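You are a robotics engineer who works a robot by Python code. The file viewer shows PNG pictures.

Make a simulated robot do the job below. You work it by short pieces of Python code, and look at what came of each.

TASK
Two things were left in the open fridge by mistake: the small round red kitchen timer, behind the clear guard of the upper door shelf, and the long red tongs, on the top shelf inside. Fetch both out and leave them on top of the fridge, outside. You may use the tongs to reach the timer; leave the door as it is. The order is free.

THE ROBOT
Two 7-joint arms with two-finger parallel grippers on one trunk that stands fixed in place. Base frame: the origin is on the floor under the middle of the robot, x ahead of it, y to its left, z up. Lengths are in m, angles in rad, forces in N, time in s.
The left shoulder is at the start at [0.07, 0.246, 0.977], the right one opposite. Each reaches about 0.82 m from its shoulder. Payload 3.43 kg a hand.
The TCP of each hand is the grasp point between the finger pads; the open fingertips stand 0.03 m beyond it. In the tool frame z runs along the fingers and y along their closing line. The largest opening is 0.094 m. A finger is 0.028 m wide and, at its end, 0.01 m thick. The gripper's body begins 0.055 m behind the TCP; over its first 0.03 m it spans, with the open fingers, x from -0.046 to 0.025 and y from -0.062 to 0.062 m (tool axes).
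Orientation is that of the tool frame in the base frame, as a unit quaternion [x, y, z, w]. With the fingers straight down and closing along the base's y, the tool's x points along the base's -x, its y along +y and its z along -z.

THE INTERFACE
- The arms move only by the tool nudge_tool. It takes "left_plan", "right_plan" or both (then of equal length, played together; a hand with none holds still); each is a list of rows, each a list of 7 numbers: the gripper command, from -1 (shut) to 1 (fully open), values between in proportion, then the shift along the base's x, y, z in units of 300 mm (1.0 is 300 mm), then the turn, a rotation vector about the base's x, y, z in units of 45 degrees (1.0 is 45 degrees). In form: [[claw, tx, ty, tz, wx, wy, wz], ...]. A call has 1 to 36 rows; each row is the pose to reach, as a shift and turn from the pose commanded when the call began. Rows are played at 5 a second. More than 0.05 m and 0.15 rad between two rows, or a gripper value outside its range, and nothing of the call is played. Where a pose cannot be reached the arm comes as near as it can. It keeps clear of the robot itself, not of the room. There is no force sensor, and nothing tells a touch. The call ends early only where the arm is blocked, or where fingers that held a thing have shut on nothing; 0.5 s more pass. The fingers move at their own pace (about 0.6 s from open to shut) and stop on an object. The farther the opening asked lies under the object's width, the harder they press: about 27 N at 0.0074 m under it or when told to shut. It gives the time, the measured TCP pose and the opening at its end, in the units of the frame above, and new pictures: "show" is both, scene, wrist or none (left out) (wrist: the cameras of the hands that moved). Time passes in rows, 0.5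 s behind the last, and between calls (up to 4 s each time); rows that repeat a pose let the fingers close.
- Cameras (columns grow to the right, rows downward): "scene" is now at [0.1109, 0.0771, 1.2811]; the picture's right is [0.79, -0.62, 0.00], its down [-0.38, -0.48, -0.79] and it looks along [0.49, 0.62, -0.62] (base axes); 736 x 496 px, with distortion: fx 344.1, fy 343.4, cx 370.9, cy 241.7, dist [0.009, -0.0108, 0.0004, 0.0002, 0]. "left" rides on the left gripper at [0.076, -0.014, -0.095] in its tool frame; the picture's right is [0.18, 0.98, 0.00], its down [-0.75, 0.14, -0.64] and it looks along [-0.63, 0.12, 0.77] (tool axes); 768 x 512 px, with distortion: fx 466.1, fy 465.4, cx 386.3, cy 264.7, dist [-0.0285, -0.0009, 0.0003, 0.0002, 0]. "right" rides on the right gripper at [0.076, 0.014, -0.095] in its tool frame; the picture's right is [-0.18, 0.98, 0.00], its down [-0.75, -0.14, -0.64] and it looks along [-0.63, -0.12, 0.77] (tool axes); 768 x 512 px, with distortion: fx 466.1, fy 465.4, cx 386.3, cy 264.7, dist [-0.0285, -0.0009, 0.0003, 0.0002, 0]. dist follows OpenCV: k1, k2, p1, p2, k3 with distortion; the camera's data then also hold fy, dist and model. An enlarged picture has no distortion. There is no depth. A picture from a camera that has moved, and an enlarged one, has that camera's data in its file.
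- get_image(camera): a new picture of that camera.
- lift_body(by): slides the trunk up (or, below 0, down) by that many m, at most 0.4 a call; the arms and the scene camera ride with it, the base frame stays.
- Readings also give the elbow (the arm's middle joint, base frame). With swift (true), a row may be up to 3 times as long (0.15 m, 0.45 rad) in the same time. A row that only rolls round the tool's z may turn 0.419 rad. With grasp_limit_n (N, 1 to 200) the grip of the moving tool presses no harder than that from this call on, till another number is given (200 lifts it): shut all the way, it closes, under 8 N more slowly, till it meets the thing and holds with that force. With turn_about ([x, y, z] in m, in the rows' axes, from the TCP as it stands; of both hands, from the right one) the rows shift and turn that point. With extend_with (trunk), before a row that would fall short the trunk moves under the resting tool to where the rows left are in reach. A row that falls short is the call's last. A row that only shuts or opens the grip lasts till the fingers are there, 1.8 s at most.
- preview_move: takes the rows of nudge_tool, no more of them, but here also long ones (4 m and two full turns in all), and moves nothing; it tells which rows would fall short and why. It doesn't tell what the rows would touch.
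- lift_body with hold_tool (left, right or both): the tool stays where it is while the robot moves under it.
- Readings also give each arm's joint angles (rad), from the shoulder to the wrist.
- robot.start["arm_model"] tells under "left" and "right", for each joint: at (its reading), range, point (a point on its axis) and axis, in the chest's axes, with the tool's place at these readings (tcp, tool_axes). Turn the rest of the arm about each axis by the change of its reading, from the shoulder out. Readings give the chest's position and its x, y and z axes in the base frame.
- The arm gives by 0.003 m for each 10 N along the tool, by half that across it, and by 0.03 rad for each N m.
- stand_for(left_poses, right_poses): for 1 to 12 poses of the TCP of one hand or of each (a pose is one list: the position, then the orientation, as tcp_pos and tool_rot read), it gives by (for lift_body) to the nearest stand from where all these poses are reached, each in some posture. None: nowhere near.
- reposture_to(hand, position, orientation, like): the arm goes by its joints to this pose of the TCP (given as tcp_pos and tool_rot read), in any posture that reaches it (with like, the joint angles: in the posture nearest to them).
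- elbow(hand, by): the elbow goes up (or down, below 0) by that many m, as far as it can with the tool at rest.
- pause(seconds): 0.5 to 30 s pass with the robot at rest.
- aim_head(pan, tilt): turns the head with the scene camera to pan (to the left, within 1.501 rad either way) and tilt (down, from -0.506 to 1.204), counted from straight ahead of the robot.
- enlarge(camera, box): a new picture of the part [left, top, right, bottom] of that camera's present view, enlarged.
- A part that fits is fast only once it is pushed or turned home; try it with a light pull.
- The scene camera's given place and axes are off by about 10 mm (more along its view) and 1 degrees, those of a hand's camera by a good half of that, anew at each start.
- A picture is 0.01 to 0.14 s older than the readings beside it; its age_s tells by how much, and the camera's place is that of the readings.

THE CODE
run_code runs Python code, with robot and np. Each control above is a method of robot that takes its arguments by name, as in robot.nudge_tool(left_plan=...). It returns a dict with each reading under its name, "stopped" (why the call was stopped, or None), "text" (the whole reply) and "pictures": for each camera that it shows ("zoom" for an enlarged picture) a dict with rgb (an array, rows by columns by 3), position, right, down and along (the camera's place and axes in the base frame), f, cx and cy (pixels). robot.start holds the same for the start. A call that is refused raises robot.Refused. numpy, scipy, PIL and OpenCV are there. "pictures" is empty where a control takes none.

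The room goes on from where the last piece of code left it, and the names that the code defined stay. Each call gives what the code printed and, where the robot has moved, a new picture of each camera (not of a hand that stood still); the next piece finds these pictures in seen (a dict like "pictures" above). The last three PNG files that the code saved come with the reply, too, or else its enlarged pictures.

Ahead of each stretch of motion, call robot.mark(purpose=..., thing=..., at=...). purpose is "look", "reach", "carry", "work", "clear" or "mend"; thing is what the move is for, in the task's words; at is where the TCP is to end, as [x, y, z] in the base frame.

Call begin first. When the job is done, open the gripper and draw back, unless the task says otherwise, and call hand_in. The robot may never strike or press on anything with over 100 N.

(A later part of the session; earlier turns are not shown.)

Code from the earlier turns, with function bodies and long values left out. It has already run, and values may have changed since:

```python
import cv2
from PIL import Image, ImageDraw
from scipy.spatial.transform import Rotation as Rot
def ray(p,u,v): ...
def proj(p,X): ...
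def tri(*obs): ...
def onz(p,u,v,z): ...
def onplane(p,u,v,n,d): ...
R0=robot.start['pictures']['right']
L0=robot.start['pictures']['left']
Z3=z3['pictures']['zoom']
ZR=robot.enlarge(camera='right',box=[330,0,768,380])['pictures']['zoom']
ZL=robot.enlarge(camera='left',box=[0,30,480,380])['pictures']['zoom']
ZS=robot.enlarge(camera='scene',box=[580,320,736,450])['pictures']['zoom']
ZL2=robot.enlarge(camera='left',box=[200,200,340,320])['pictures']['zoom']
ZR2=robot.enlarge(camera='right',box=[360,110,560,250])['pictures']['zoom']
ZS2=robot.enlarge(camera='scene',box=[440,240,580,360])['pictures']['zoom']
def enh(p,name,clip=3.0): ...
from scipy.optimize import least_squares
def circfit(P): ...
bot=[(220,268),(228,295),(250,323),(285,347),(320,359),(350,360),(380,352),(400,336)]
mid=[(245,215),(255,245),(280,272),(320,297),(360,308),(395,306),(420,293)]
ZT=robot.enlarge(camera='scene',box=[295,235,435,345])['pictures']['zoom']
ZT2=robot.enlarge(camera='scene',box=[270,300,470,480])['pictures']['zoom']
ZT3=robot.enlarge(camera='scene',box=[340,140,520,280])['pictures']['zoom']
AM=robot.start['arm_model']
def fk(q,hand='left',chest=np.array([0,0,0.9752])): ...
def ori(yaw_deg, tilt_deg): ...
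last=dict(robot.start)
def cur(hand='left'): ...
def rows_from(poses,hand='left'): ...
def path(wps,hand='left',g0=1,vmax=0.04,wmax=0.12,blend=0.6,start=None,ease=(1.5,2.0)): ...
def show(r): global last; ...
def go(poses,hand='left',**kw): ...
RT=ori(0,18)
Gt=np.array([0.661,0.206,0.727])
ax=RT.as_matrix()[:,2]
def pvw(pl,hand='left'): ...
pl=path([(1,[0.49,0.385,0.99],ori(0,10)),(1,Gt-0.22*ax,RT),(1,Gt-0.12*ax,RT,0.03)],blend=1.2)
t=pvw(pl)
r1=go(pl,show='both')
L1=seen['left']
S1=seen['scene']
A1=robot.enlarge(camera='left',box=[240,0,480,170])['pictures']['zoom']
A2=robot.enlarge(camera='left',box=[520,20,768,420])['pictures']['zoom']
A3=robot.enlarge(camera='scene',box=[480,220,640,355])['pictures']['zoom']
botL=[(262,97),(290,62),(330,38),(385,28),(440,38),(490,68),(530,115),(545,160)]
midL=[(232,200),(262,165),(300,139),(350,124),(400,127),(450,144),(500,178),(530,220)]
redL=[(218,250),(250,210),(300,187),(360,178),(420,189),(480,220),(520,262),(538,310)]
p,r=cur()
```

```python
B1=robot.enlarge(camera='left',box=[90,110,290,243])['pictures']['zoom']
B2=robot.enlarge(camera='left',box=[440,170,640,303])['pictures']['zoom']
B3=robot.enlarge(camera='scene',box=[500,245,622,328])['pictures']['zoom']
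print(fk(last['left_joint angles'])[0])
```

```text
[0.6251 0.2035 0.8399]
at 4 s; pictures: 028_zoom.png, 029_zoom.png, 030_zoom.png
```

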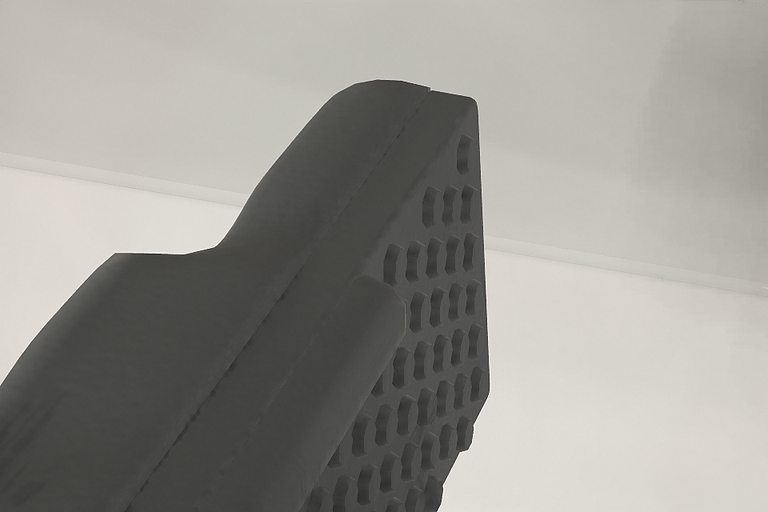

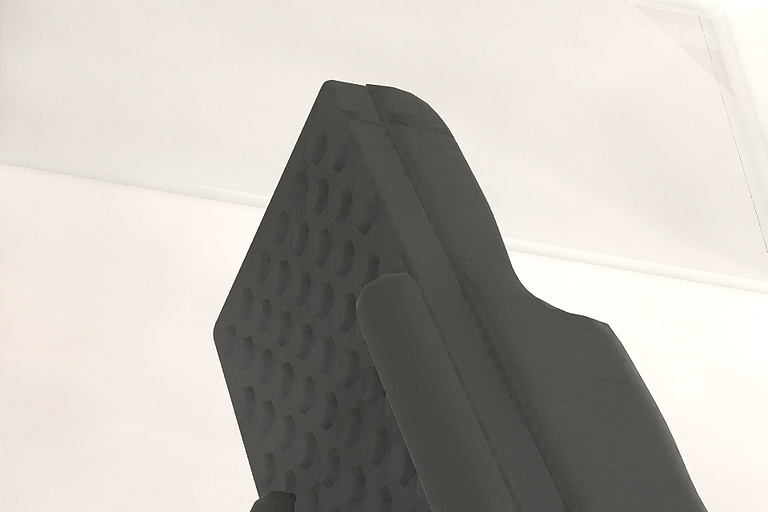

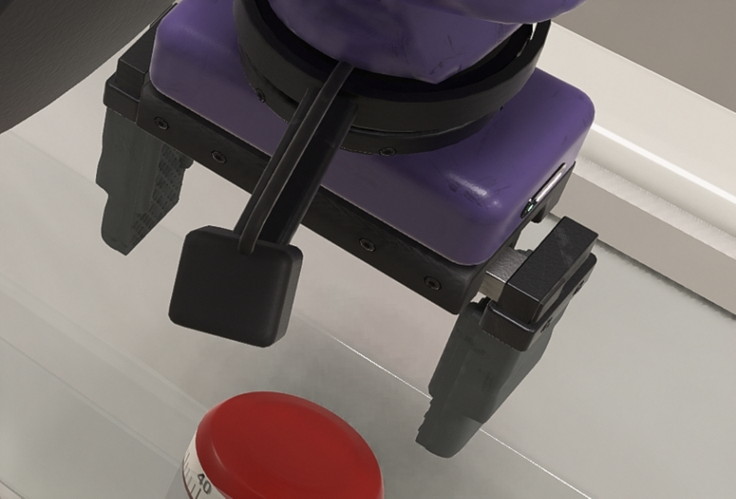

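```python
B4=robot.enlarge(camera='left',box=[588,340,768,460])['pictures']['zoom']
B5=robot.enlarge(camera='left',box=[0,0,240,160])['pictures']['zoom']
B6=robot.enlarge(camera='left',box=[468,50,768,260])['pictures']['zoom']
Image.fromarray(B4['rgb']).save('a.png');enh(B5,'b.png',6);enh(B6,'c.png',6)
```

```text
at 4 s; pictures: a.png, b.png, c.png
```

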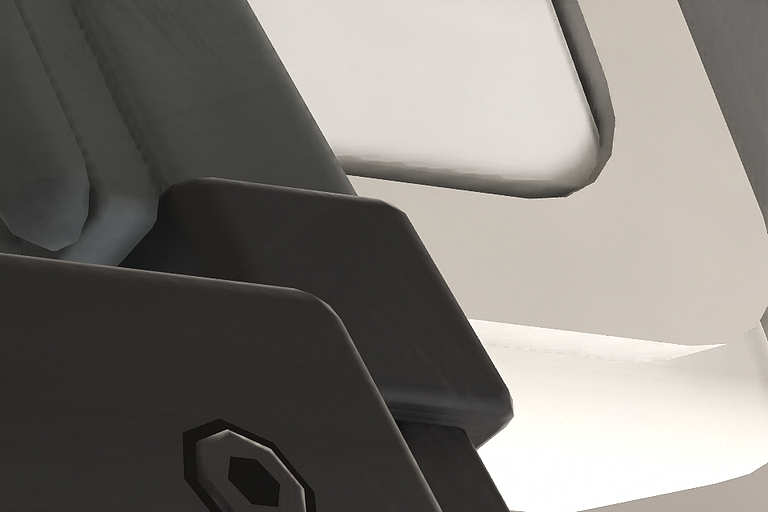

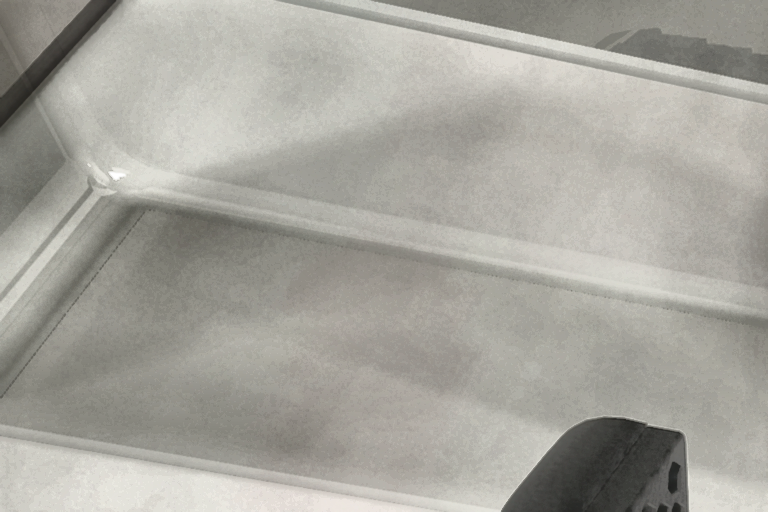

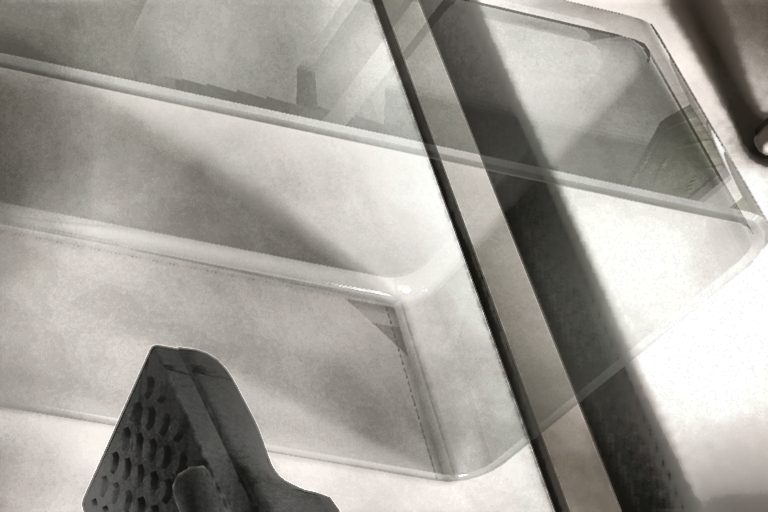

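```python
def Rof(p):
    M=np.array([p['right'],p['down'],p['along']]).T; u,_,vt=np.linalg.svd(M); return u@vt
def corr(p,e,n=None):
    q=dict(p); R=Rof(p); pos=np.array(p['position'])+R@e[:3]; R=R@Rot.from_rotvec(e[3:]).as_matrix()
    if n is not None: pos=pos+n[:3]; R=Rot.from_rotvec(n[3:]).as_matrix()@R
    q['position']=pos;q['right'],q['down'],q['along']=R.T; return q
def camray(p,u,v):
    fx=p['f']; fy=p.get('fy',fx)
    K=np.array([[fx,0,p['cx']],[0,fy,p['cy']],[0,0,1.]])
    return cv2.undistortPoints(np.array([[[u,v]]],float),K,np.array(p.get('dist',np.zeros(5)),float))[0,0]
p1,r1_=cur(); pR,rR=cur('right')
print(r1_.inv().apply(L1['position']-p1), r1_.inv().as_matrix()@Rof(L1))
tL1=L1['position']-r1_.apply([0.076,-0.014,-0.095]); tR0=R0['position']-rR.apply([0.076,0.014,-0.095])
print(tL1,tR0)
# params: name->(init,sigma or None)
PAR={'es':(np.zeros(6),np.array([.007,.007,.012,.012,.012,.012])),'el':(np.zeros(6),np.array([.004,.004,.007,.008,.008,.008])),'er':(np.zeros(6),np.array([.004,.004,.007,.008,.008,.008])),
 'fing':(np.array([0.013,0.047,0.03,0.0]),np.array([.002,.0005,.001,.0005])),'screw':(np.array([0.025,0.028,0.05,-0.062]),np.array([.002,.02,.02,.01]))}
VIEWS={'S0':'es','L0':'el','L1':'el','R0':'er'}
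OBS=[]
def ob(view,pic,u,v,fn,sig=1.0): OBS.append((view,pic,camray(pic,u,v),fn,sig/(344 if view[0]=='S' else 466)))
def tip(sx,sy,t,r): return lambda P:t+r.apply([P['fing'][3]+sx*P['fing'][0],sy*P['fing'][1],P['fing'][2]])
def scr(k,sy,t,r): return lambda P:t+r.apply([P['screw'][0],sy*P['screw'][k],P['screw'][3]])
for pic,u,v,sx,sy in [(B1,476,99,1,-1),(B1,490,395,-1,-1),(B2,326,80,1,1),(B2,213,333,-1,1)]: ob('L1',pic,u,v,('tool',tip(sx,sy,tL1,r1_)),1.0)
for u,v,sx,sy in [(191,179,1,-1),(230,255,-1,-1),(558,116,1,1),(554,207,-1,1)]: ob('R0',R0,u,v,('tool',tip(sx,sy,tR0,rR)),2.0)
for u,v,sx,sy in [(126,254,1,1),(416,441,1,-1)]: ob('S0',B3,u,v,('w',tip(sx,sy,tL1,r1_)),0.8)
for u,v,k,sy in [(62,393,2,-1),(209,410,1,-1),(531,445,1,1),(647,456,2,1)]: ob('L1',L1,u,v,('tool',scr(k,sy,tL1,r1_)),1.5)
for u,v,k,sy in [(433,283,2,-1),(367,244,1,-1),(219,157,1,1),(161,123,2,1)]: ob('S0',B3,u,v,('w',scr(k,sy,tL1,r1_)),0.8)
def pt(name,obs,sig=0.7,z0=False):
    X,_=tri(*[(o[1],o[2],o[3]) for o in obs])
    if z0: X[2]=0
    PAR[name]=(X,np.array([1,1,0.001 if z0 else 1.]))
    for o in obs: ob(o[0],o[1],o[2],o[3],('w',lambda P,n=name:P[n]),sig)
pt('dashHT',[('L0',ZL2,494,470),('L1',B6,436,474),('S0',ZS2,258,66)])
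pt('dashHB',[('L0',ZL2,520,333),('L1',B6,388,306),('S0',ZS2,241,150)],1.0)
pt('dashFB',[('L1',B5,148,209),('R0',ZR2,190,347),('S0',ZS,355,272)],1.2)
pt('dashFT',[('R0',ZR2,198,461),('S0',ZS,422,203)],1.2)
pt('gHT',[('L1',B4,592,183),('S0',ZT3,545,293),('L0',ZL,484,489)],1.5)
pt('gHB',[('L0',ZL,533,139),('R0',ZR,527,39),('S0',ZT2,563,222)],1.5)
pt('gFB',[('L0',ZL,234,86),('R0',ZR,225,96)],1.5)
pt('gFT',[('S0',ZS,632,155),('R0',ZR,219,396)],1.5)
pt('t50',[('L1',A1,314,138),('S0',Z3,349,303)],0.5)
pt('t45',[('L1',A1,405,133),('S0',Z3,295,283)],0.5)
pt('t40',[('L1',A1,488,171),('S0',Z3,260,249)],0.5)
pt('fl1',[('L0',ZL,174,106),('R0',ZR,159,148)],0.7,True)
def solve(verbose=True):
    global SOL
    for v in VIEWS: PAR.setdefault('n'+v,(np.zeros(6),np.array([.001]*3+[.0015]*3)))
    keys=list(PAR); x0=np.concatenate([PAR[k][0] for k in keys]); sg=np.concatenate([PAR[k][1] for k in keys])
    idx=np.cumsum([0]+[len(PAR[k][0]) for k in keys])
    un=lambda x:{k:x[idx[i]:idx[i+1]] for i,k in enumerate(keys)}
    pre=[(np.array(o[1]['position']),Rof(o[1])) for o in OBS]
    def res(x):
        P=un(x); out=[]; RM={k:Rot.from_rotvec(P[k][3:]).as_matrix() for k in P if k in('es','el','er') or k[1:] in VIEWS}
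        for (view,pic,xy,(kind,fn),s),(pos,R) in zip(OBS,pre):
            e=VIEWS[view]; pos=pos+R@P[e][:3]; R=R@RM[e]
            if kind=='w': pos=pos+P['n'+view][:3]; R=RM['n'+view]@R
            c=R.T@(fn(P)-pos); out+=list((c[:2]/c[2]-xy)/s)
        return np.r_[out,(x-x0)/sg]
    r=least_squares(res,x0,x_scale=np.minimum(sg,0.01),loss='soft_l1',f_scale=2)
    SOL=un(r.x); sd=un(np.sqrt(np.diag(np.linalg.inv(r.jac.T@r.jac))))
    if verbose:
        for k in keys: print(k,SOL[k],'+-',sd[k][:3])
        print(np.round(r.fun[:2*len(OBS)],1))
solve()
```

```text
[ 0.0756 -0.0138 -0.0956] [[ 0.1854 -0.7538 -0.6304]
 [ 0.9827  0.1421  0.1192]
 [-0.0003 -0.6415  0.7671]]
[0.625  0.2037 0.8417] [0.4906 0.0084 1.0672]
es [-0.0036 -0.0025 -0.008  -0.0065  0.0152  0.0067] +- [0.0039 0.0038 0.0046]
el [ 0.0047 -0.0013 -0.0014 -0.0028  0.0056 -0.0073] +- [0.0004 0.0009 0.0015]
er [ 0.0033 -0.0018  0.0199 -0.0024 -0.0004 -0.005 ] +- [0.0006 0.0009 0.0015]
fing [0.0135 0.0472 0.0298 0.0001] +- [0.0002 0.0004 0.001 ]
screw [ 0.0238  0.0215  0.0393 -0.0625] +- [0.0011 0.0004 0.0007]
dashHT [0.7438 0.403  0.7175] +- [0.0023 0.0018 0.0024]
dashHB [0.7423 0.4019 0.6537] +- [0.0027 0.0021 0.0032]
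dashFB [ 0.7435 -0.0087  0.6505] +- [0.003  0.0021 0.0033]
dashFT [ 0.7504 -0.009   0.7072] +- [0.0099 0.0022 0.0116]
gHT [0.7465 0.4387 0.8084] +- [0.0028 0.0025 0.0022]
gHB [0.7364 0.4377 0.0923] +- [0.0061 0.0043 0.0121]
gFB [ 0.7392 -0.0425  0.0893] +- [0.0061 0.005  0.0132]
gFT [ 0.7655 -0.0477  0.7825] +- [0.0149 0.0037 0.0143]
t50 [0.6701 0.1814 0.6797] +- [0.0039 0.0009 0.0053]
t45 [0.6677 0.1972 0.6763] +- [0.0042 0.001  0.0058]
t40 [0.6736 0.2135 0.6733] +- [0.0049 0.0013 0.0067]
fl1 [ 0.8355 -0.1903  0.0001] +- [0.0042 0.0037 0.001 ]
nS0 [-0.0001  0.      0.0001 -0.0001  0.     -0.0002] +- [0.001 0.001 0.001]
nL0 [ 0.0001  0.0002  0.0001  0.0007 -0.0002  0.0001] +- [0.001 0.001 0.001]
nL1 [-0.0001  0.0001 -0.0001 -0.0001  0.      0.0002] +- [0.0009 0.0009 0.0009]
nR0 [ 0.0001  0.0002  0.0001 -0.0002 -0.0001  0.0002] +- [0.001 0.001 0.001]
[-0.1  0.4 -0.3 -0.5 -0.   0.1 -0.1 -0.2  0.1 -0.6  0.3  0.3 -0.  -0.3
 -0.4  0.6  0.1  0.4  0.  -0.5 -0.   0.1  0.2  0.3  0.2 -0.2 -0.1 -0.1
  0.  -0.2  0.  -0.  -0.4 -0.1 -0.3 -0.   0.4 -0.5  0.1  0.4  0.9  1.2
 -0.1 -0.2 -0.1 -0.  -0.4 -0.7  0.  -0.2  0.4  0.1  0.5  0.   0.4  0.
  0.3  0.4  0.3 -1.   0.3 -1.1 -0.7  1.7 -0.   0.5 -0.3 -0.4 -0.4 -0.1
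 -0.1 -0.3  0.2  0.3 -0.1 -0.  -0.1  0.  -0.1  0.1 -0.7  0.2  0.1 -0.
  0.4 -0.  -0.   0.  -0.2 -0.   0.3  0.  -0.4  0. ]
at 4 s; pictures: none, as the robot has not moved
```

```python
PAR['es']=(np.zeros(6),np.array([.007,.007,.02,.012,.012,.012]))
PAR['el']=(np.zeros(6),np.array([.004,.004,.012,.008,.008,.008]));PAR['er']=PAR['el']
solve(False); print({k:SOL[k] for k in ('es','el','er','dashHT','dashHB','dashFB','t45')})
CS=lambda p:corr(p,SOL['es']); CL=lambda p:corr(p,SOL['el']); CR=lambda p:corr(p,SOL['er'])
for z in (0.645,0.65,0.655,0.66): print(z,circfit([onz(CL(A1),u,v,z) for u,v in botL])[0],circfit([onz(CS(Z3),u,v,z) for u,v in bot])[0])
for z in (0.675,0.68,0.685,0.69,0.695,0.70): print(z,circfit([onz(CL(A1),u,v,z) for u,v in midL])[0],circfit([onz(CS(Z3),u,v,z) for u,v in mid])[0],'red',circfit([onz(CL(A1),u,v,z) for u,v in redL])[0])
for z in (0.70,0.705,0.71): print(z,onz(CL(A1),372,345,z))
print('guard',onz(CL(A1),100,88,0.7175),onz(CL(A1),650,208,0.7175),onz(CL(ZL2),500,230,0.7175),'back',onz(CL(L1),350,194,0.7175))
print('timer edge in right view',[ (z,onz(CR(ZR2),722,132,z)) for z in (0.65,0.66)])
print('door top', onplane(CS(ZT3),640,258,[1,0,0],0.745), 'gasket', onplane(CS(ZT3),640,296,[1,0,0],0.738))
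for z in (0.83,0.84,0.85,0.86):
    print(z,'TR',onz(CS(ZT3),523,178,z),'backR',onz(CS(S1),353,131,z),onz(CL(L0),722,458,z),'backL',onz(CS(S1),191,177,z),'front edge',onz(CL(ZL),565,495,z),onz(CL(ZL),715,0,z))
print(tri((CS(S1),353,131),(CL(L0),722,458)))
```

```text
{'es': array([-0.0036, -0.0024, -0.0085, -0.0064,  0.0148,  0.0066]), 'el': array([ 0.0047, -0.0013, -0.0013, -0.0028,  0.0057, -0.0073]), 'er': array([ 0.0033, -0.0019,  0.0201, -0.0024, -0.0003, -0.0049]), 'dashHT': array([0.7438, 0.4031, 0.7174]), 'dashHB': array([0.7424, 0.402 , 0.6536]), 'dashFB': array([ 0.7436, -0.0087,  0.6504]), 't45': array([0.6678, 0.1973, 0.6761])}
0.645 [0.6983 0.1973 0.0314] [0.6986 0.1995 0.0308]
0.65 [0.6949 0.1972 0.0308] [0.694  0.1986 0.0306]
0.655 [0.6916 0.1971 0.0302] [0.6893 0.1976 0.0304]
0.66 [0.6882 0.1971 0.0296] [0.6847 0.1966 0.0301]
0.675 [0.7    0.1974 0.0321] [0.6987 0.1994 0.0306] red [0.7138 0.1971 0.035 ]
0.68 [0.6961 0.1973 0.0314] [0.6939 0.1984 0.0303] red [0.7097 0.1971 0.0342]
0.685 [0.6923 0.1972 0.0307] [0.6891 0.1973 0.0301] red [0.7055 0.197  0.0335]
0.69 [0.6885 0.1972 0.03  ] [0.6842 0.1963 0.0298] red [0.7014 0.1969 0.0327]
0.695 [0.6847 0.1971 0.0293] [0.6794 0.1953 0.0296] red [0.6973 0.1969 0.032 ]
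0.7 [0.6808 0.197  0.0286] [0.6745 0.1943 0.0293] red [0.6932 0.1968 0.0312]
0.7 [0.6963 0.1971 0.7   ]
0.705 [0.6921 0.197  0.705 ]
0.71 [0.6879 0.1969 0.71  ]
guard [0.6449 0.1519 0.7175] [0.6456 0.2354 0.7175] [0.6446 0.3972 0.7175] back [0.7438 0.2015 0.7175]
timer edge in right view [(0.65, array([0.6943, 0.1676, 0.65  ])), (0.66, array([0.6889, 0.1647, 0.66  ]))]
door top [0.745  0.3804 0.8631] gasket [0.738  0.3699 0.8428]
0.83 TR [0.8201 0.5209 0.83  ] backR [0.824  1.0568 0.83  ] [0.8189 1.0468 0.83  ] backL [0.2633 1.0603 0.83  ] front edge [0.7074 0.5039 0.83  ] [0.3355 0.5078 0.83  ]
0.84 TR [0.8045 0.5112 0.84  ] backR [0.8084 1.0354 0.84  ] [0.8025 1.0283 0.84  ] backL [0.2598 1.0388 0.84  ] front edge [0.6943 0.5018 0.84  ] [0.3336 0.5057 0.84  ]
0.85 TR [0.7889 0.5014 0.85  ] backR [0.7927 1.014  0.85  ] [0.786  1.0099 0.85  ] backL [0.2564 1.0173 0.85  ] front edge [0.6812 0.4997 0.85  ] [0.3318 0.5035 0.85  ]
0.86 TR [0.7733 0.4917 0.86  ] backR [0.777  0.9926 0.86  ] [0.7695 0.9914 0.86  ] backL [0.2529 0.9959 0.86  ] front edge [0.6681 0.4977 0.86  ] [0.3299 0.5013 0.86  ]
(array([0.8012, 1.0264, 0.8426]), [0.0016, 0.0016])
at 4 s; pictures: none, as the robot has not moved
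```

```python
Gt=np.array([0.690,0.197,0.697])
pl=path([(1,Gt-0.07*ax,RT,0.03),(1,Gt,RT,0.02)],blend=0.8)
t=pvw(pl); print(len(pl),t)
assert 'every row' in t
robot.mark(purpose='reach',thing='kitchen timer',at=list(map(float,Gt)))
r2=go(pl,show='both')
C1=robot.enlarge(camera='scene',box=[480,250,620,370])['pictures']['zoom']
```

```text
9 every row is in reach
clock: 5.9
left_tcp_pos: [0.689, 0.1978, 0.6979]
left_tool_rot: [-0.001, 0.987, 0.001, 0.159]
left_gripper_width: 0.0941
left_joint angles: [1.962, -0.195, -0.148, 1.059, 0.464, -0.698, 0.127]
left_elbow: [0.341, 0.1946, 1.0603]
right_tcp_pos: [0.4918, 0.0093, 1.0671]
right_tool_rot: [-0.001, 1.0, 0.001, 0.0]
right_gripper_width: 0.0941
right_joint angles: [2.377, 0.072, 1.208, 1.077, 1.648, 2.161, -2.971]
right_elbow: [0.2777, -0.2388, 1.18]
left joints allow a turn about the tool's z of: [3.84, -2.443]
trunk travel left (down, up): [-0.557, 0.283]
chest position: [0.0001, -0.0002, 0.9754]
chest axes: [[1.0, 0.0, -0.0002], [0.0, 1.0, 0.0], [0.0002, 0.0, 1.0]]
head pan, tilt: [0.902, 0.665]
at 6 s; pictures: scene, left, 036_zoom.png
```

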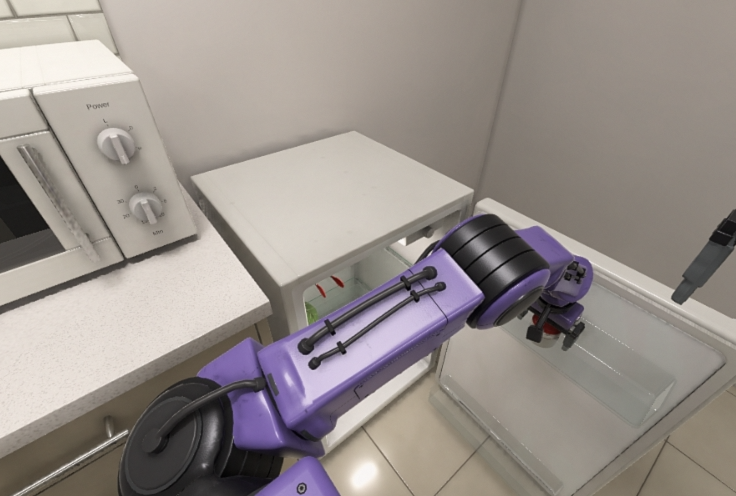

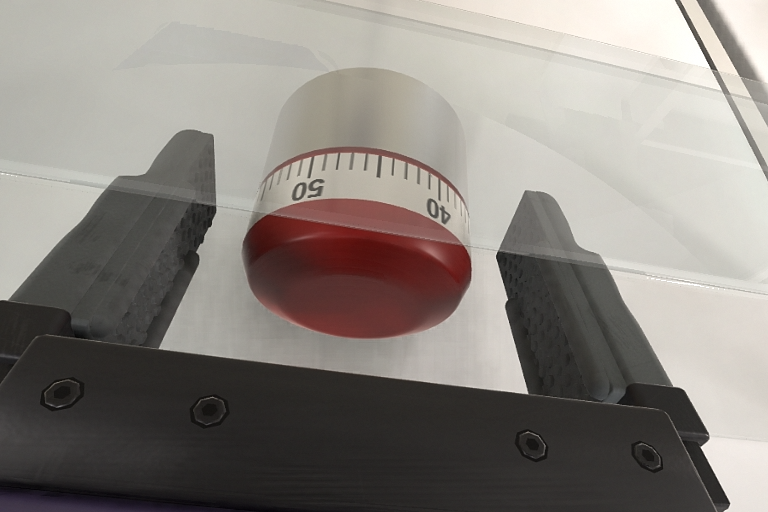

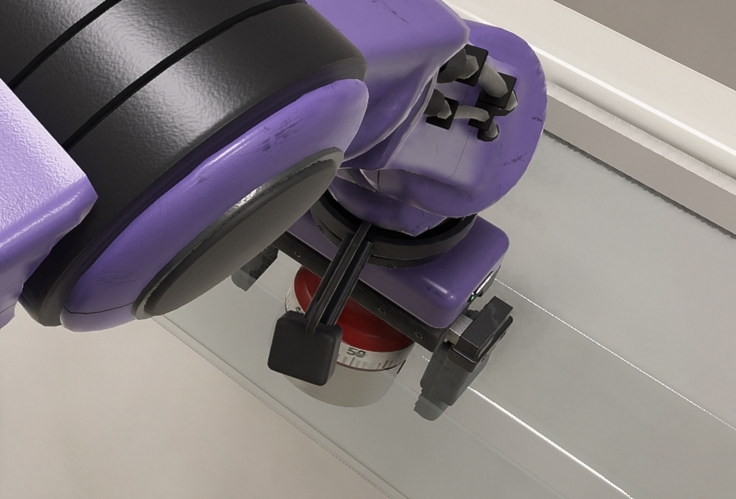

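```python
L2=seen['left'];S2=seen['scene']
print(L2['position']-cur()[1].apply([0.076,-0.014,-0.095]), fk(last['left_joint angles'])[0])
for a,b in [((314,138),(314,157)),((405,133),(381,155)),((488,171),(440,179))]: print(tri((CL(A1),*a),(CL(L2),*b)))
bl=[(283,105),(300,88),(330,73),(365,68),(400,73),(430,87),(455,110)]
for z in (0.648,0.652,0.656): print(z,circfit([onz(CL(L2),u,v,z) for u,v in bl]),circfit([onz(CL(A1),u,v,z) for u,v in botL])[0])
C2=robot.enlarge(camera='scene',box=[175,115,495,330])['pictures']['zoom']
C3=robot.enlarge(camera='scene',box=[255,250,385,338])['pictures']['zoom']
```

```text
[0.6887 0.1988 0.699 ] [0.6882 0.1982 0.6972]
(array([0.6657, 0.182 , 0.6869]), [0.0003, 0.0003])
(array([0.6608, 0.1972, 0.6875]), [0.0002, 0.0002])
(array([0.6639, 0.2122, 0.6887]), [0.0, 0.0])
0.648 (array([0.6994, 0.1981, 0.0327]), np.float64(0.00014660775931166908)) [0.6963 0.1972 0.0311]
0.652 (array([0.6954, 0.1978, 0.0315]), np.float64(0.00014157914033841729)) [0.6936 0.1972 0.0306]
0.656 (array([0.6915, 0.1975, 0.0304]), np.float64(0.00013655052139777482)) [0.6909 0.1971 0.0301]
at 6 s; pictures: 038_zoom.png, 039_zoom.png
```

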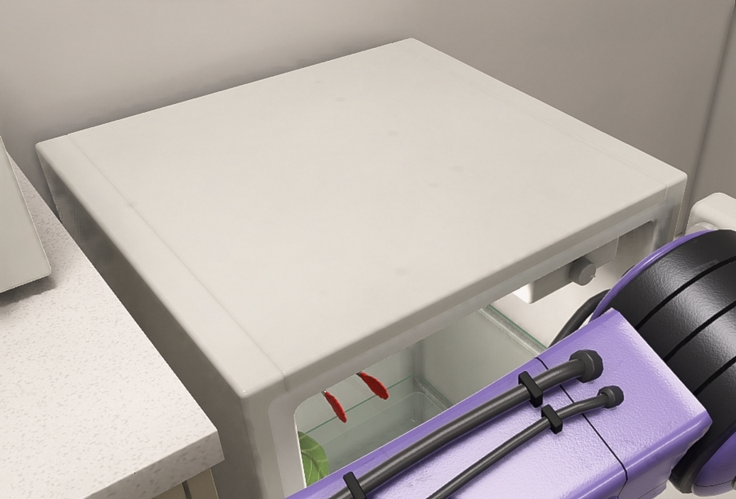

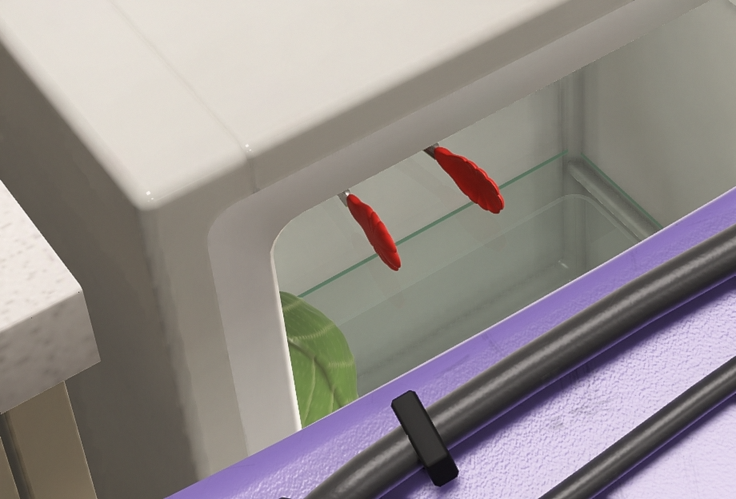

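```python
p,r=cur()
RP=ori(25,18)
Pt=np.array([0.58,0.605,0.892])
carry=lambda:path([(-1,cur()[0]+[0.001,0,0.115],RT,0.03),(-1,[0.645,0.30,0.93],ori(6,18)),(-1,[0.60,0.48,0.955],ori(18,18)),(-1,Pt+[0,0,0.03],RP,0.035)],g0=-1,blend=0.8)
for g,pp,rr in carry(): print(pp)
print(pvw(carry()))
robot.mark(purpose='reach',thing='kitchen timer',at=list(map(float,Gt)))
r3=robot.nudge_tool(left_plan=[[-1,0,0,0,0,0,0]],grasp_limit_n=20,show='wrist'); show(r3)
```

```text
[0.6891 0.1978 0.7073]
[0.6893 0.1978 0.7333]
[0.6895 0.1979 0.7617]
[0.689  0.1996 0.7899]
[0.6853 0.2084 0.8179]
[0.6771 0.227  0.8455]
[0.6669 0.2502 0.8728]
[0.6565 0.2745 0.8993]
[0.6464 0.3015 0.921 ]
[0.6368 0.3338 0.9332]
[0.6277 0.3695 0.9396]
[0.6186 0.4057 0.9447]
[0.6097 0.4419 0.9491]
[0.6017 0.4769 0.9505]
[0.5954 0.51   0.9463]
[0.5901 0.5418 0.9386]
[0.5851 0.5734 0.9303]
[0.5813 0.5971 0.9241]
[0.58  0.605 0.922]
every row is in reach
clock: 7.3
left_tcp_pos: [0.6895, 0.1981, 0.6976]
left_tool_rot: [0.0, 0.987, 0.001, 0.159]
left_gripper_width: 0.0638
left_joint angles: [1.958, -0.195, -0.15, 1.054, 0.464, -0.7, 0.129]
left_elbow: [0.3444, 0.1949, 1.0582]
right_tcp_pos: [0.4917, 0.0094, 1.0671]
right_tool_rot: [-0.001, 1.0, 0.001, 0.0]
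right_gripper_width: 0.0941
right_joint angles: [2.377, 0.072, 1.208, 1.077, 1.648, 2.161, -2.971]
right_elbow: [0.2777, -0.2388, 1.18]
left joints allow a turn about the tool's z of: [3.84, -2.443]
trunk travel left (down, up): [-0.557, 0.283]
chest position: [-0.0, -0.0002, 0.9754]
chest axes: [[1.0, 0.0, -0.0001], [0.0, 1.0, 0.0], [0.0001, 0.0, 1.0]]
head pan, tilt: [0.902, 0.665]
at 7 s; pictures: scene, left
```

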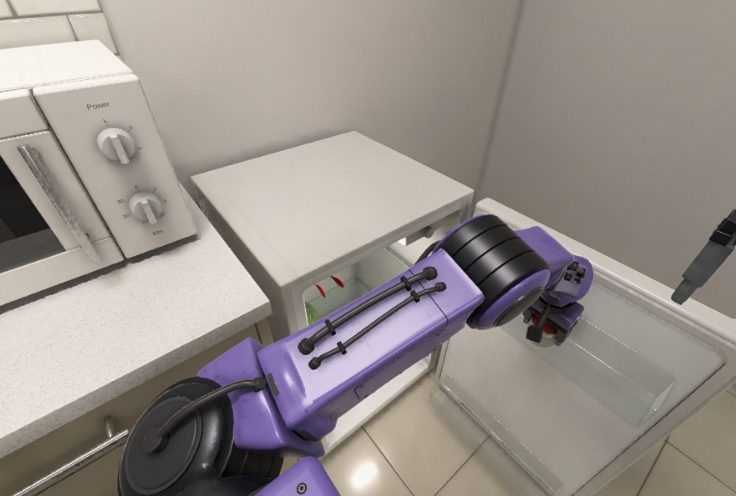

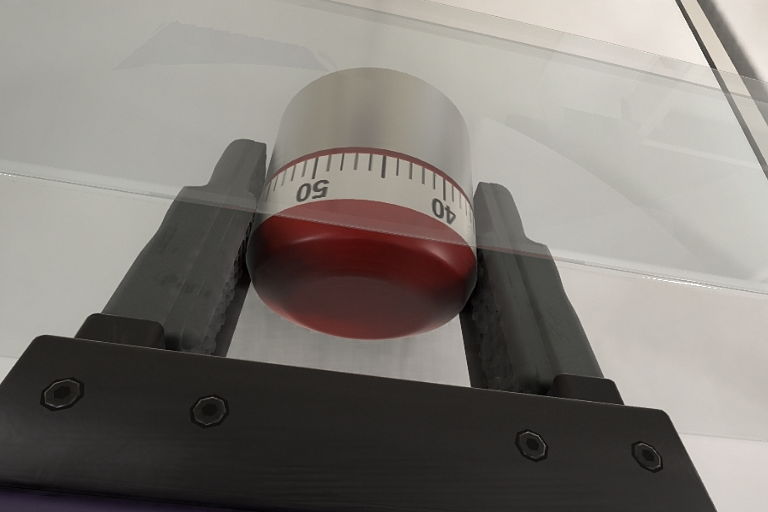

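```python
L3=seen['left']
robot.mark(purpose='carry',thing='kitchen timer',at=list(map(float,Pt)))
p,r=cur()
r4=go(path([(-1,p+[0.001,0,0.075],r,0.028)],g0=-1,ease=(1.5,1.0)),show='wrist')
```

```text
clock: 8.7
left_tcp_pos: [0.6892, 0.1971, 0.7736]
left_tool_rot: [0.0, 0.987, 0.001, 0.159]
left_gripper_width: 0.0638
left_joint angles: [2.126, -0.192, -0.129, 1.112, 0.476, -0.826, 0.175]
left_elbow: [0.3289, 0.1939, 1.102]
right_tcp_pos: [0.4921, 0.0095, 1.0669]
right_tool_rot: [-0.001, 1.0, 0.001, 0.0]
right_gripper_width: 0.0941
right_joint angles: [2.377, 0.072, 1.208, 1.077, 1.648, 2.161, -2.971]
right_elbow: [0.2777, -0.2388, 1.18]
left joints allow a turn about the tool's z of: [3.84, -1.92]
trunk travel left (down, up): [-0.557, 0.283]
chest position: [0.0003, -0.0001, 0.9754]
chest axes: [[1.0, 0.0, -0.0005], [0.0, 1.0, -0.0001], [0.0005, 0.0001, 1.0]]
head pan, tilt: [0.902, 0.665]
at 9 s; pictures: scene, left
```

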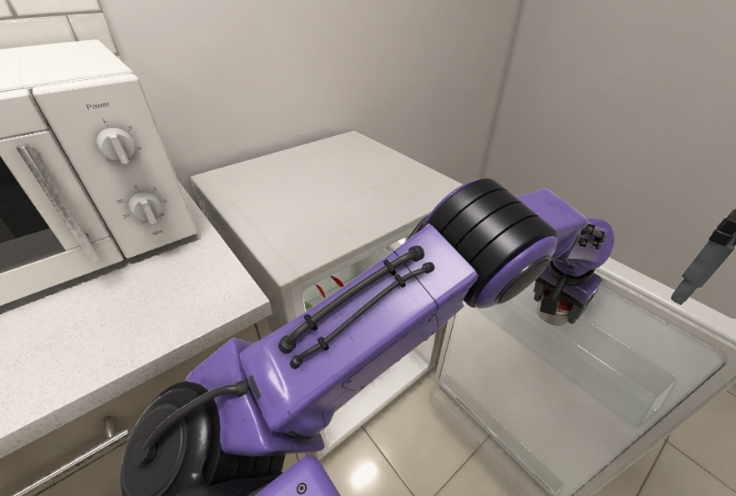

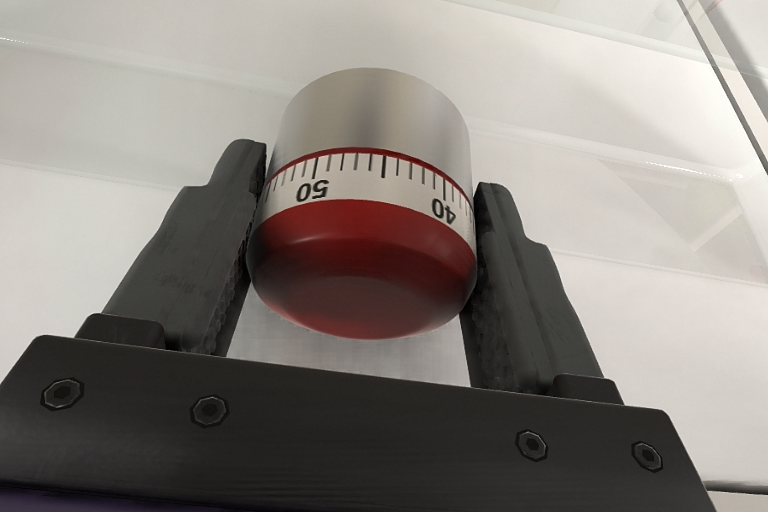

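```python
L4=seen['left']
p,r=cur(); RP=Rot.from_euler('z',25,degrees=True)*r
pl=path([(-1,p+[-0.006,0.005,0.045],r,0.035),(-1,[0.645,0.30,0.93],Rot.from_euler('z',6,degrees=True)*r),(-1,[0.60,0.48,0.955],Rot.from_euler('z',18,degrees=True)*r),(-1,Pt+[0,0,0.035],RP,0.035)],g0=-1,blend=0.9)
t=pvw(pl); print(len(pl),t)
assert 'every row' in t
robot.mark(purpose='carry',thing='kitchen timer',at=list(map(float,Pt)))
r5=go(pl,show='both')
```

```text
16 every row is in reach
clock: 13.1
left_tcp_pos: [0.5796, 0.606, 0.9268]
left_tool_rot: [-0.211, 0.964, 0.035, 0.156]
left_gripper_width: 0.0637
left_joint angles: [2.416, 0.422, -0.504, 0.976, 0.471, -1.215, 0.077]
left_elbow: [0.2599, 0.3771, 1.1538]
right_tcp_pos: [0.492, 0.0098, 1.0669]
right_tool_rot: [-0.001, 1.0, 0.001, 0.0]
right_gripper_width: 0.0941
right_joint angles: [2.377, 0.072, 1.208, 1.077, 1.648, 2.161, -2.971]
right_elbow: [0.2841, -0.24, 1.1783]
left joints allow a turn about the tool's z of: [3.491, -3.142]
trunk travel left (down, up): [-0.557, 0.283]
chest position: [0.0003, 0.0002, 0.9752]
chest axes: [[1.0, 0.0, -0.0004], [0.0, 1.0, -0.0005], [0.0004, 0.0005, 1.0]]
head pan, tilt: [0.902, 0.665]
at 13 s; pictures: scene, left
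```

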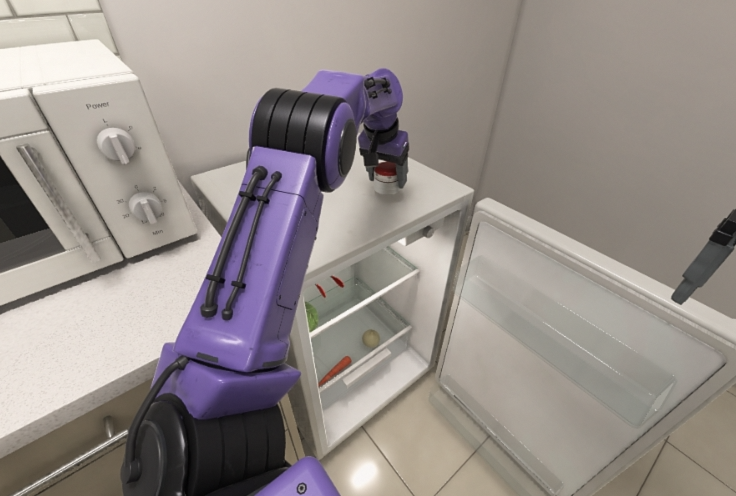

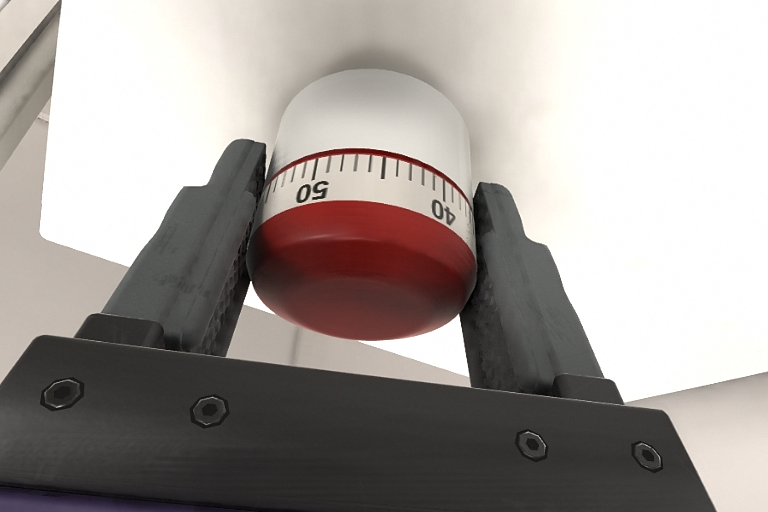

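```python
L5=seen['left'];S5=seen['scene']
D1=robot.enlarge(camera='left',box=[0,160,165,270])['pictures']['zoom']
D2=robot.enlarge(camera='scene',box=[355,130,485,218])['pictures']['zoom']
print(tri((CL(L5),40,236),(CS(ZT3),523,178)))
for z in (0.84,0.85,0.86):
    print(z,[onz(CL(L5),u,v,z)[:2] for u,v in [(62,0),(41,225),(60,244),(250,305),(465,374),(630,401),(765,372)]])
    print('   ',[onz(CS(C2),u,v,z)[:2] for u,v in [(686,175),(413,38),(37,144),(243,390)]])
```

```text
(array([0.7953, 0.5054, 0.8462]), [0.0003, 0.0003])
0.84 [array([0.6273, 0.5031]), array([0.7941, 0.5034]), array([0.8109, 0.5148]), array([0.8092, 0.642 ]), array([0.8086, 0.8609]), array([0.7486, 1.0447]), array([0.6208, 1.0435])]
    [array([0.8033, 0.511 ]), array([0.8143, 1.0338]), array([0.2605, 1.0405]), array([0.2582, 0.5192])]
0.85 [array([0.6182, 0.5063]), array([0.7739, 0.5067]), array([0.7896, 0.5173]), array([0.7881, 0.6361]), array([0.7875, 0.8405]), array([0.7314, 1.0121]), array([0.6121, 1.0111])]
    [array([0.7878, 0.5013]), array([0.7984, 1.0124]), array([0.2571, 1.019 ]), array([0.2548, 0.5093])]
0.86 [array([0.609 , 0.5096]), array([0.7537, 0.5099]), array([0.7683, 0.5198]), array([0.7669, 0.6302]), array([0.7664, 0.8202]), array([0.7143, 0.9796]), array([0.6034, 0.9786])]
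    [array([0.7722, 0.4916]), array([0.7826, 0.991 ]), array([0.2536, 0.9974]), array([0.2514, 0.4994])]
at 13 s; pictures: 048_zoom.png, 049_zoom.png
```

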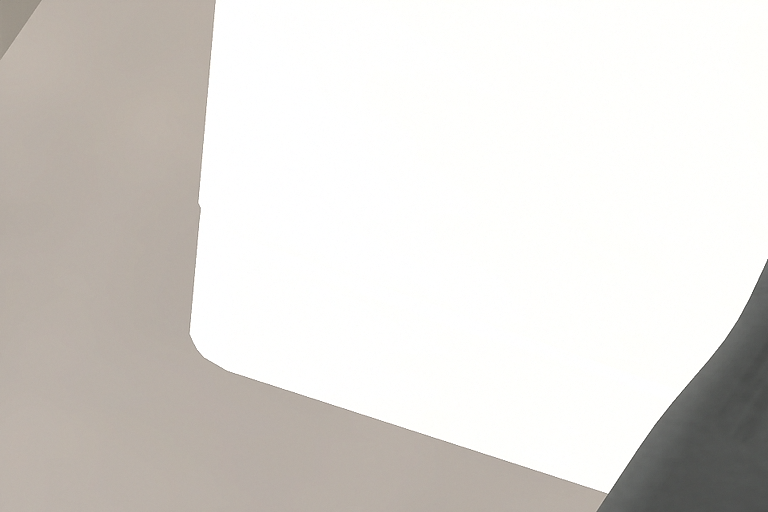

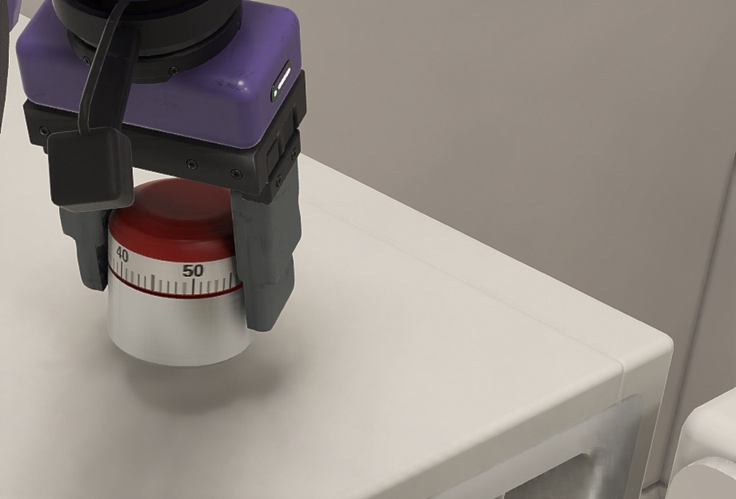

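```python
p5,r5_=cur(); tL5=L5['position']-r5_.apply([0.076,-0.014,-0.095]); print(tL5,p5,fk(last['left_joint angles'])[0])
VIEWS['L5']='el';VIEWS['S5']='es'
def tipw(sx,sy,t,r,w): return lambda P:t+r.apply([P['fing'][3]+sx*P['fing'][0],sy*w/2,P['fing'][2]])
for u,v,sx,sy in [(106,290,1,1),(247,327,1,-1)]: ob('S5',D2,u,v,('w',tipw(sx,sy,tL5,r5_,0.0637)),0.8)
for u,v,k,sy in [(236,174,2,-1),(191,164,1,-1),(43,131,2,1)]: ob('S5',D2,u,v,('w',scr(k,sy,tL5,r5_)),0.6)
for u,v,sx,sy in [(266,143,1,-1),(478,183,1,1)]: ob('L5',L5,u,v,('tool',tipw(sx,sy,tL5,r5_,0.0637)),1.5)
pt('h50',[('L5',L5,316,160),('S5',D2,193,293)],0.7)
pt('h45',[('L5',L5,385,157),('S5',D2,153,289)],0.7)
pt('h40',[('L5',L5,444,179),('S5',D2,123,277)],0.7)
pt('seam',[('L5',D1,199,205),('S5',D2,622,372)],1.0)
pt('TR',[('L5',D1,200,353),('S5',D2,672,341)],1.2)
solve(False); print({k:SOL[k] for k in ('es','el','h50','h45','h40','seam','TR','fing')})
bl5=[(284,107),(301,90),(331,74),(368,69),(403,74),(433,88),(458,111)]
bs=[(109,338),(125,354),(150,364),(180,367),(210,364),(235,357),(250,347)]
for z in (0.878,0.882,0.886): print(z,circfit([onz(CL(L5),u,v,z) for u,v in bl5])[0],circfit([onz(CS(D2),u,v,z) for u,v in bs])[0])
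```

```text
[0.5801 0.6052 0.9259] [0.5796 0.606  0.9268] [0.5803 0.6045 0.926 ]
{'es': array([-0.0039,  0.0002, -0.0103, -0.0053,  0.0124,  0.0003]), 'el': array([ 0.0046, -0.0013, -0.0012, -0.0029,  0.0068, -0.0078]), 'h50': array([0.5666, 0.5811, 0.9138]), 'h45': array([0.5557, 0.5933, 0.9137]), 'h40': array([0.553 , 0.6088, 0.9134]), 'seam': array([0.7555, 0.5052, 0.8465]), 'TR': array([0.7918, 0.5069, 0.8473]), 'fing': array([0.0134, 0.0471, 0.0298, 0.0001])}
0.878 [0.5877 0.6085 0.0321] [0.5876 0.6099 0.0317]
0.882 [0.5843 0.6065 0.031 ] [0.5828 0.6046 0.0314]
0.886 [0.5808 0.6046 0.0298] [0.5781 0.5994 0.0311]
at 13 s; pictures: none, as the robot has not moved
```

```python
p,r=cur()
robot.mark(purpose='carry',thing='kitchen timer',at=[0.58,0.605,0.894])
r6=go([(-1,p+[0,0,-d],r) for d in (0.010,0.021,0.028,0.032)],show='both')
D3=robot.enlarge(camera='scene',box=[330,140,455,224])['pictures']['zoom']
```

```text
clock: 14.3
left_tcp_pos: [0.5805, 0.6039, 0.8979]
left_tool_rot: [-0.21, 0.964, 0.036, 0.158]
left_gripper_width: 0.0638
left_joint angles: [2.391, 0.428, -0.499, 1.028, 0.454, -1.122, 0.037]
left_elbow: [0.264, 0.3792, 1.1442]
right_tcp_pos: [0.4914, 0.0092, 1.0673]
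right_tool_rot: [-0.001, 1.0, 0.001, 0.0]
right_gripper_width: 0.0941
right_joint angles: [2.377, 0.072, 1.208, 1.077, 1.648, 2.161, -2.971]
right_elbow: [0.2779, -0.2393, 1.1818]
left joints allow a turn about the tool's z of: [3.491, -3.142]
trunk travel left (down, up): [-0.557, 0.283]
chest position: [-0.0003, -0.0003, 0.9753]
chest axes: [[1.0, 0.0, 0.0002], [0.0, 1.0, 0.0002], [-0.0002, -0.0002, 1.0]]
head pan, tilt: [0.902, 0.665]
at 14 s; pictures: scene, left, 051_zoom.png
```

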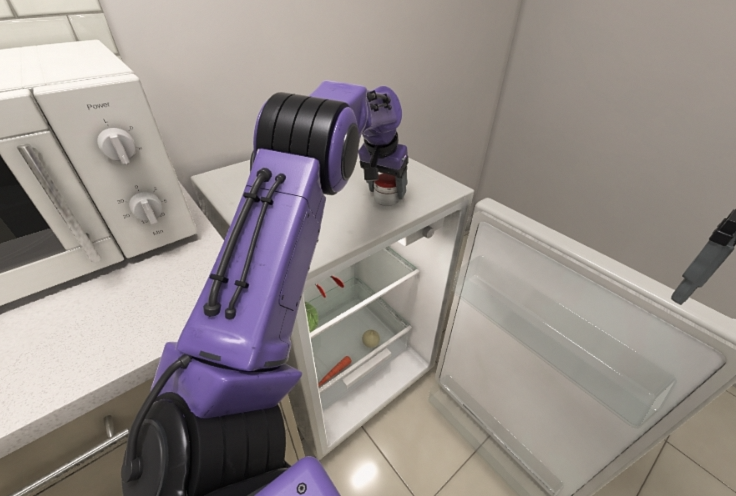

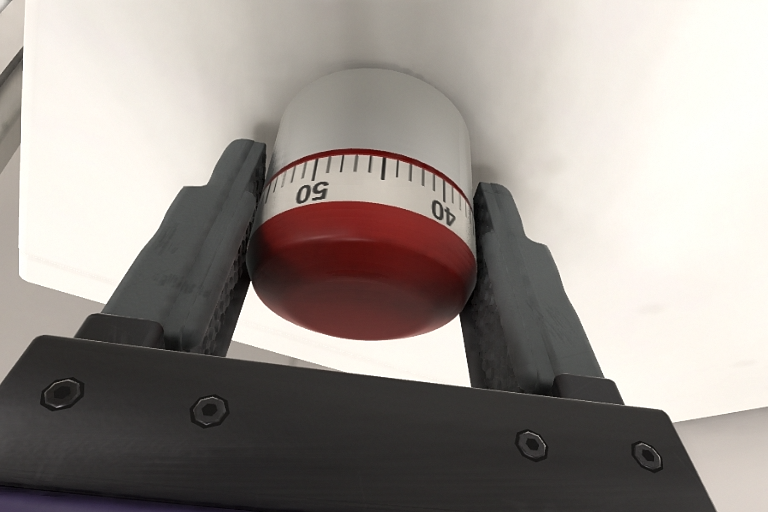

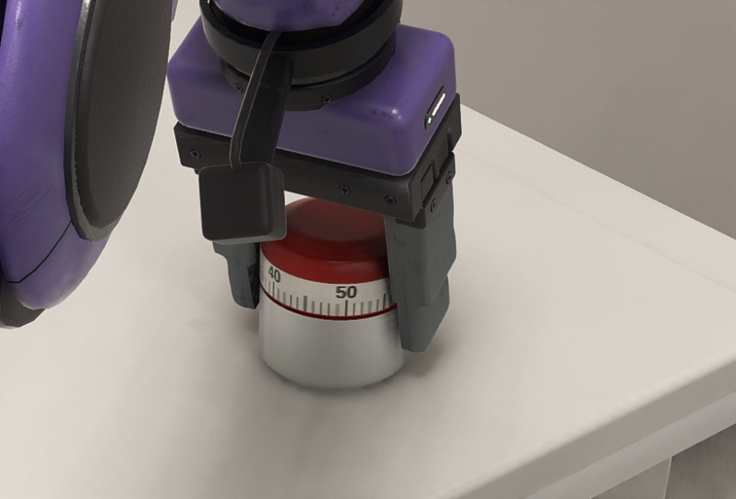

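```python
f=lambda p,u,v,y=0.505:onplane(CS(p),u,v,[0,1,0],y)
print('inner TR',f(ZT3,480,246),f(ZT3,480,246,0.52),'inner TL',f(C3,272,245),f(C3,272,245,0.52),'outer TL',f(C3,210,225),'inner BL',f(ZT2,252,405),'inner BR',f(ZT2,531,180),f(ZT2,531,180,0.52))
for xw in (0.74,0.75,0.76):
    a=onplane(CS(ZT),612,160,[1,0,0],xw);c=CS(ZT)
    print(xw,a,onz(c,120,450,a[2]),'tips',onz(c,188,283,a[2]+.012),onz(c,270,236,a[2]+.012),onz(c,147,224,a[2]+.012),onz(c,218,188,a[2]+.012),'cab',onz(c,157,380,a[2]+.05))
for y in (0.54,0.56,0.58): print('lightbox',f(ZT3,283,377,y),f(ZT3,412,310,y))
for z in (0.88,0.9,0.92): print('counter',onz(CS(C2),216,431,z),onz(CS(S2),0,437,z))
lo,hi=np.array(AM['left']['range']).T
def ik(q,p,r,chest,it=30,W=np.ones(7)):
    q=np.array(q,float)
    for _ in range(it):
        t,R,pts,axs=fk(q,chest=chest)
        e=np.r_[p-t,(r*Rot.from_matrix(R).inv()).as_rotvec()]
        if np.linalg.norm(e)<1e-4:break
        J=np.r_[np.cross(axs,t-pts).T,axs.T]*W
        for k in range(3):
            dq=J.T@np.linalg.solve(J@J.T+1e-4*np.eye(6),e)*W
            bad=((q<=lo+1e-6)&(dq<0))|((q>=hi-1e-6)&(dq>0))
            if not bad.any():break
            J[:,bad]=0
        q=np.clip(q+dq*min(1,0.2/np.abs(dq).max()),lo,hi)
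    return q,np.linalg.norm(e)
ch=np.array([0,0,0.9752])
q=r4['left_joint angles']
for g,pp,rr in pl: q,e=ik(q,pp,rr,ch)
print(q,r5['left_joint angles'],fk(q)[2][3],r5['left_elbow'])
q=r1['left_joint angles']
for s in np.linspace(0,1,9): q,e=ik(q,np.array(r1['left_tcp_pos'])*(1-s)+s*np.array(r2['left_tcp_pos']),RT,ch)
print(q,r2['left_joint angles'])
```

```text
inner TR [0.7534 0.505  0.8052] [0.776  0.52   0.7885] inner TL [0.2891 0.505  0.801 ] [0.2956 0.52   0.7842] outer TL [0.2691 0.505  0.8238] inner BL [0.2877 0.505  0.0984] inner BR [0.7468 0.505  0.097 ] [0.7692 0.52   0.0556]
0.74 [0.74   0.6077 0.5222] [0.3357 0.6111 0.5222] tips [0.4334 0.6871 0.5342] [0.4989 0.6885 0.5342] [0.4407 0.7488 0.5342] [0.4972 0.748  0.5342] cab [0.3622 0.6045 0.5722]
0.75 [0.75   0.6161 0.5102] [0.3394 0.6195 0.5102] tips [0.4386 0.6969 0.5222] [0.5052 0.6983 0.5222] [0.4461 0.7596 0.5222] [0.5035 0.7587 0.5222] cab [0.3665 0.6134 0.5602]
0.76 [0.76   0.6245 0.4982] [0.343  0.628  0.4982] tips [0.4439 0.7067 0.5102] [0.5115 0.7081 0.5102] [0.4515 0.7703 0.5102] [0.5098 0.7695 0.5102] cab [0.3709 0.6223 0.5482]
lightbox [0.5978 0.54   0.7395] [0.7336 0.54   0.7371]
lightbox [0.619 0.56  0.716] [0.7606 0.56   0.7136]
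lightbox [0.6402 0.58   0.6926] [0.7876 0.58   0.69  ]
counter [0.2087 0.4529 0.88  ] [-0.1146  0.4544  0.88  ]
counter [0.2035 0.4343 0.9   ] [-0.1039  0.4356  0.9   ]
counter [0.1984 0.4156 0.92  ] [-0.0932  0.4169  0.92  ]
[ 2.4165  0.4263 -0.4963  0.9696  0.4573 -1.2229  0.0948] [2.416, 0.422, -0.504, 0.976, 0.471, -1.215, 0.077] [0.2604 0.3788 1.151 ] [0.2599, 0.3771, 1.1538]
[ 1.9562 -0.1998 -0.1597  1.0457  0.4879 -0.7175  0.1242] [1.962, -0.195, -0.148, 1.059, 0.464, -0.698, 0.127]
at 14 s; pictures: none, as the robot has not moved
```

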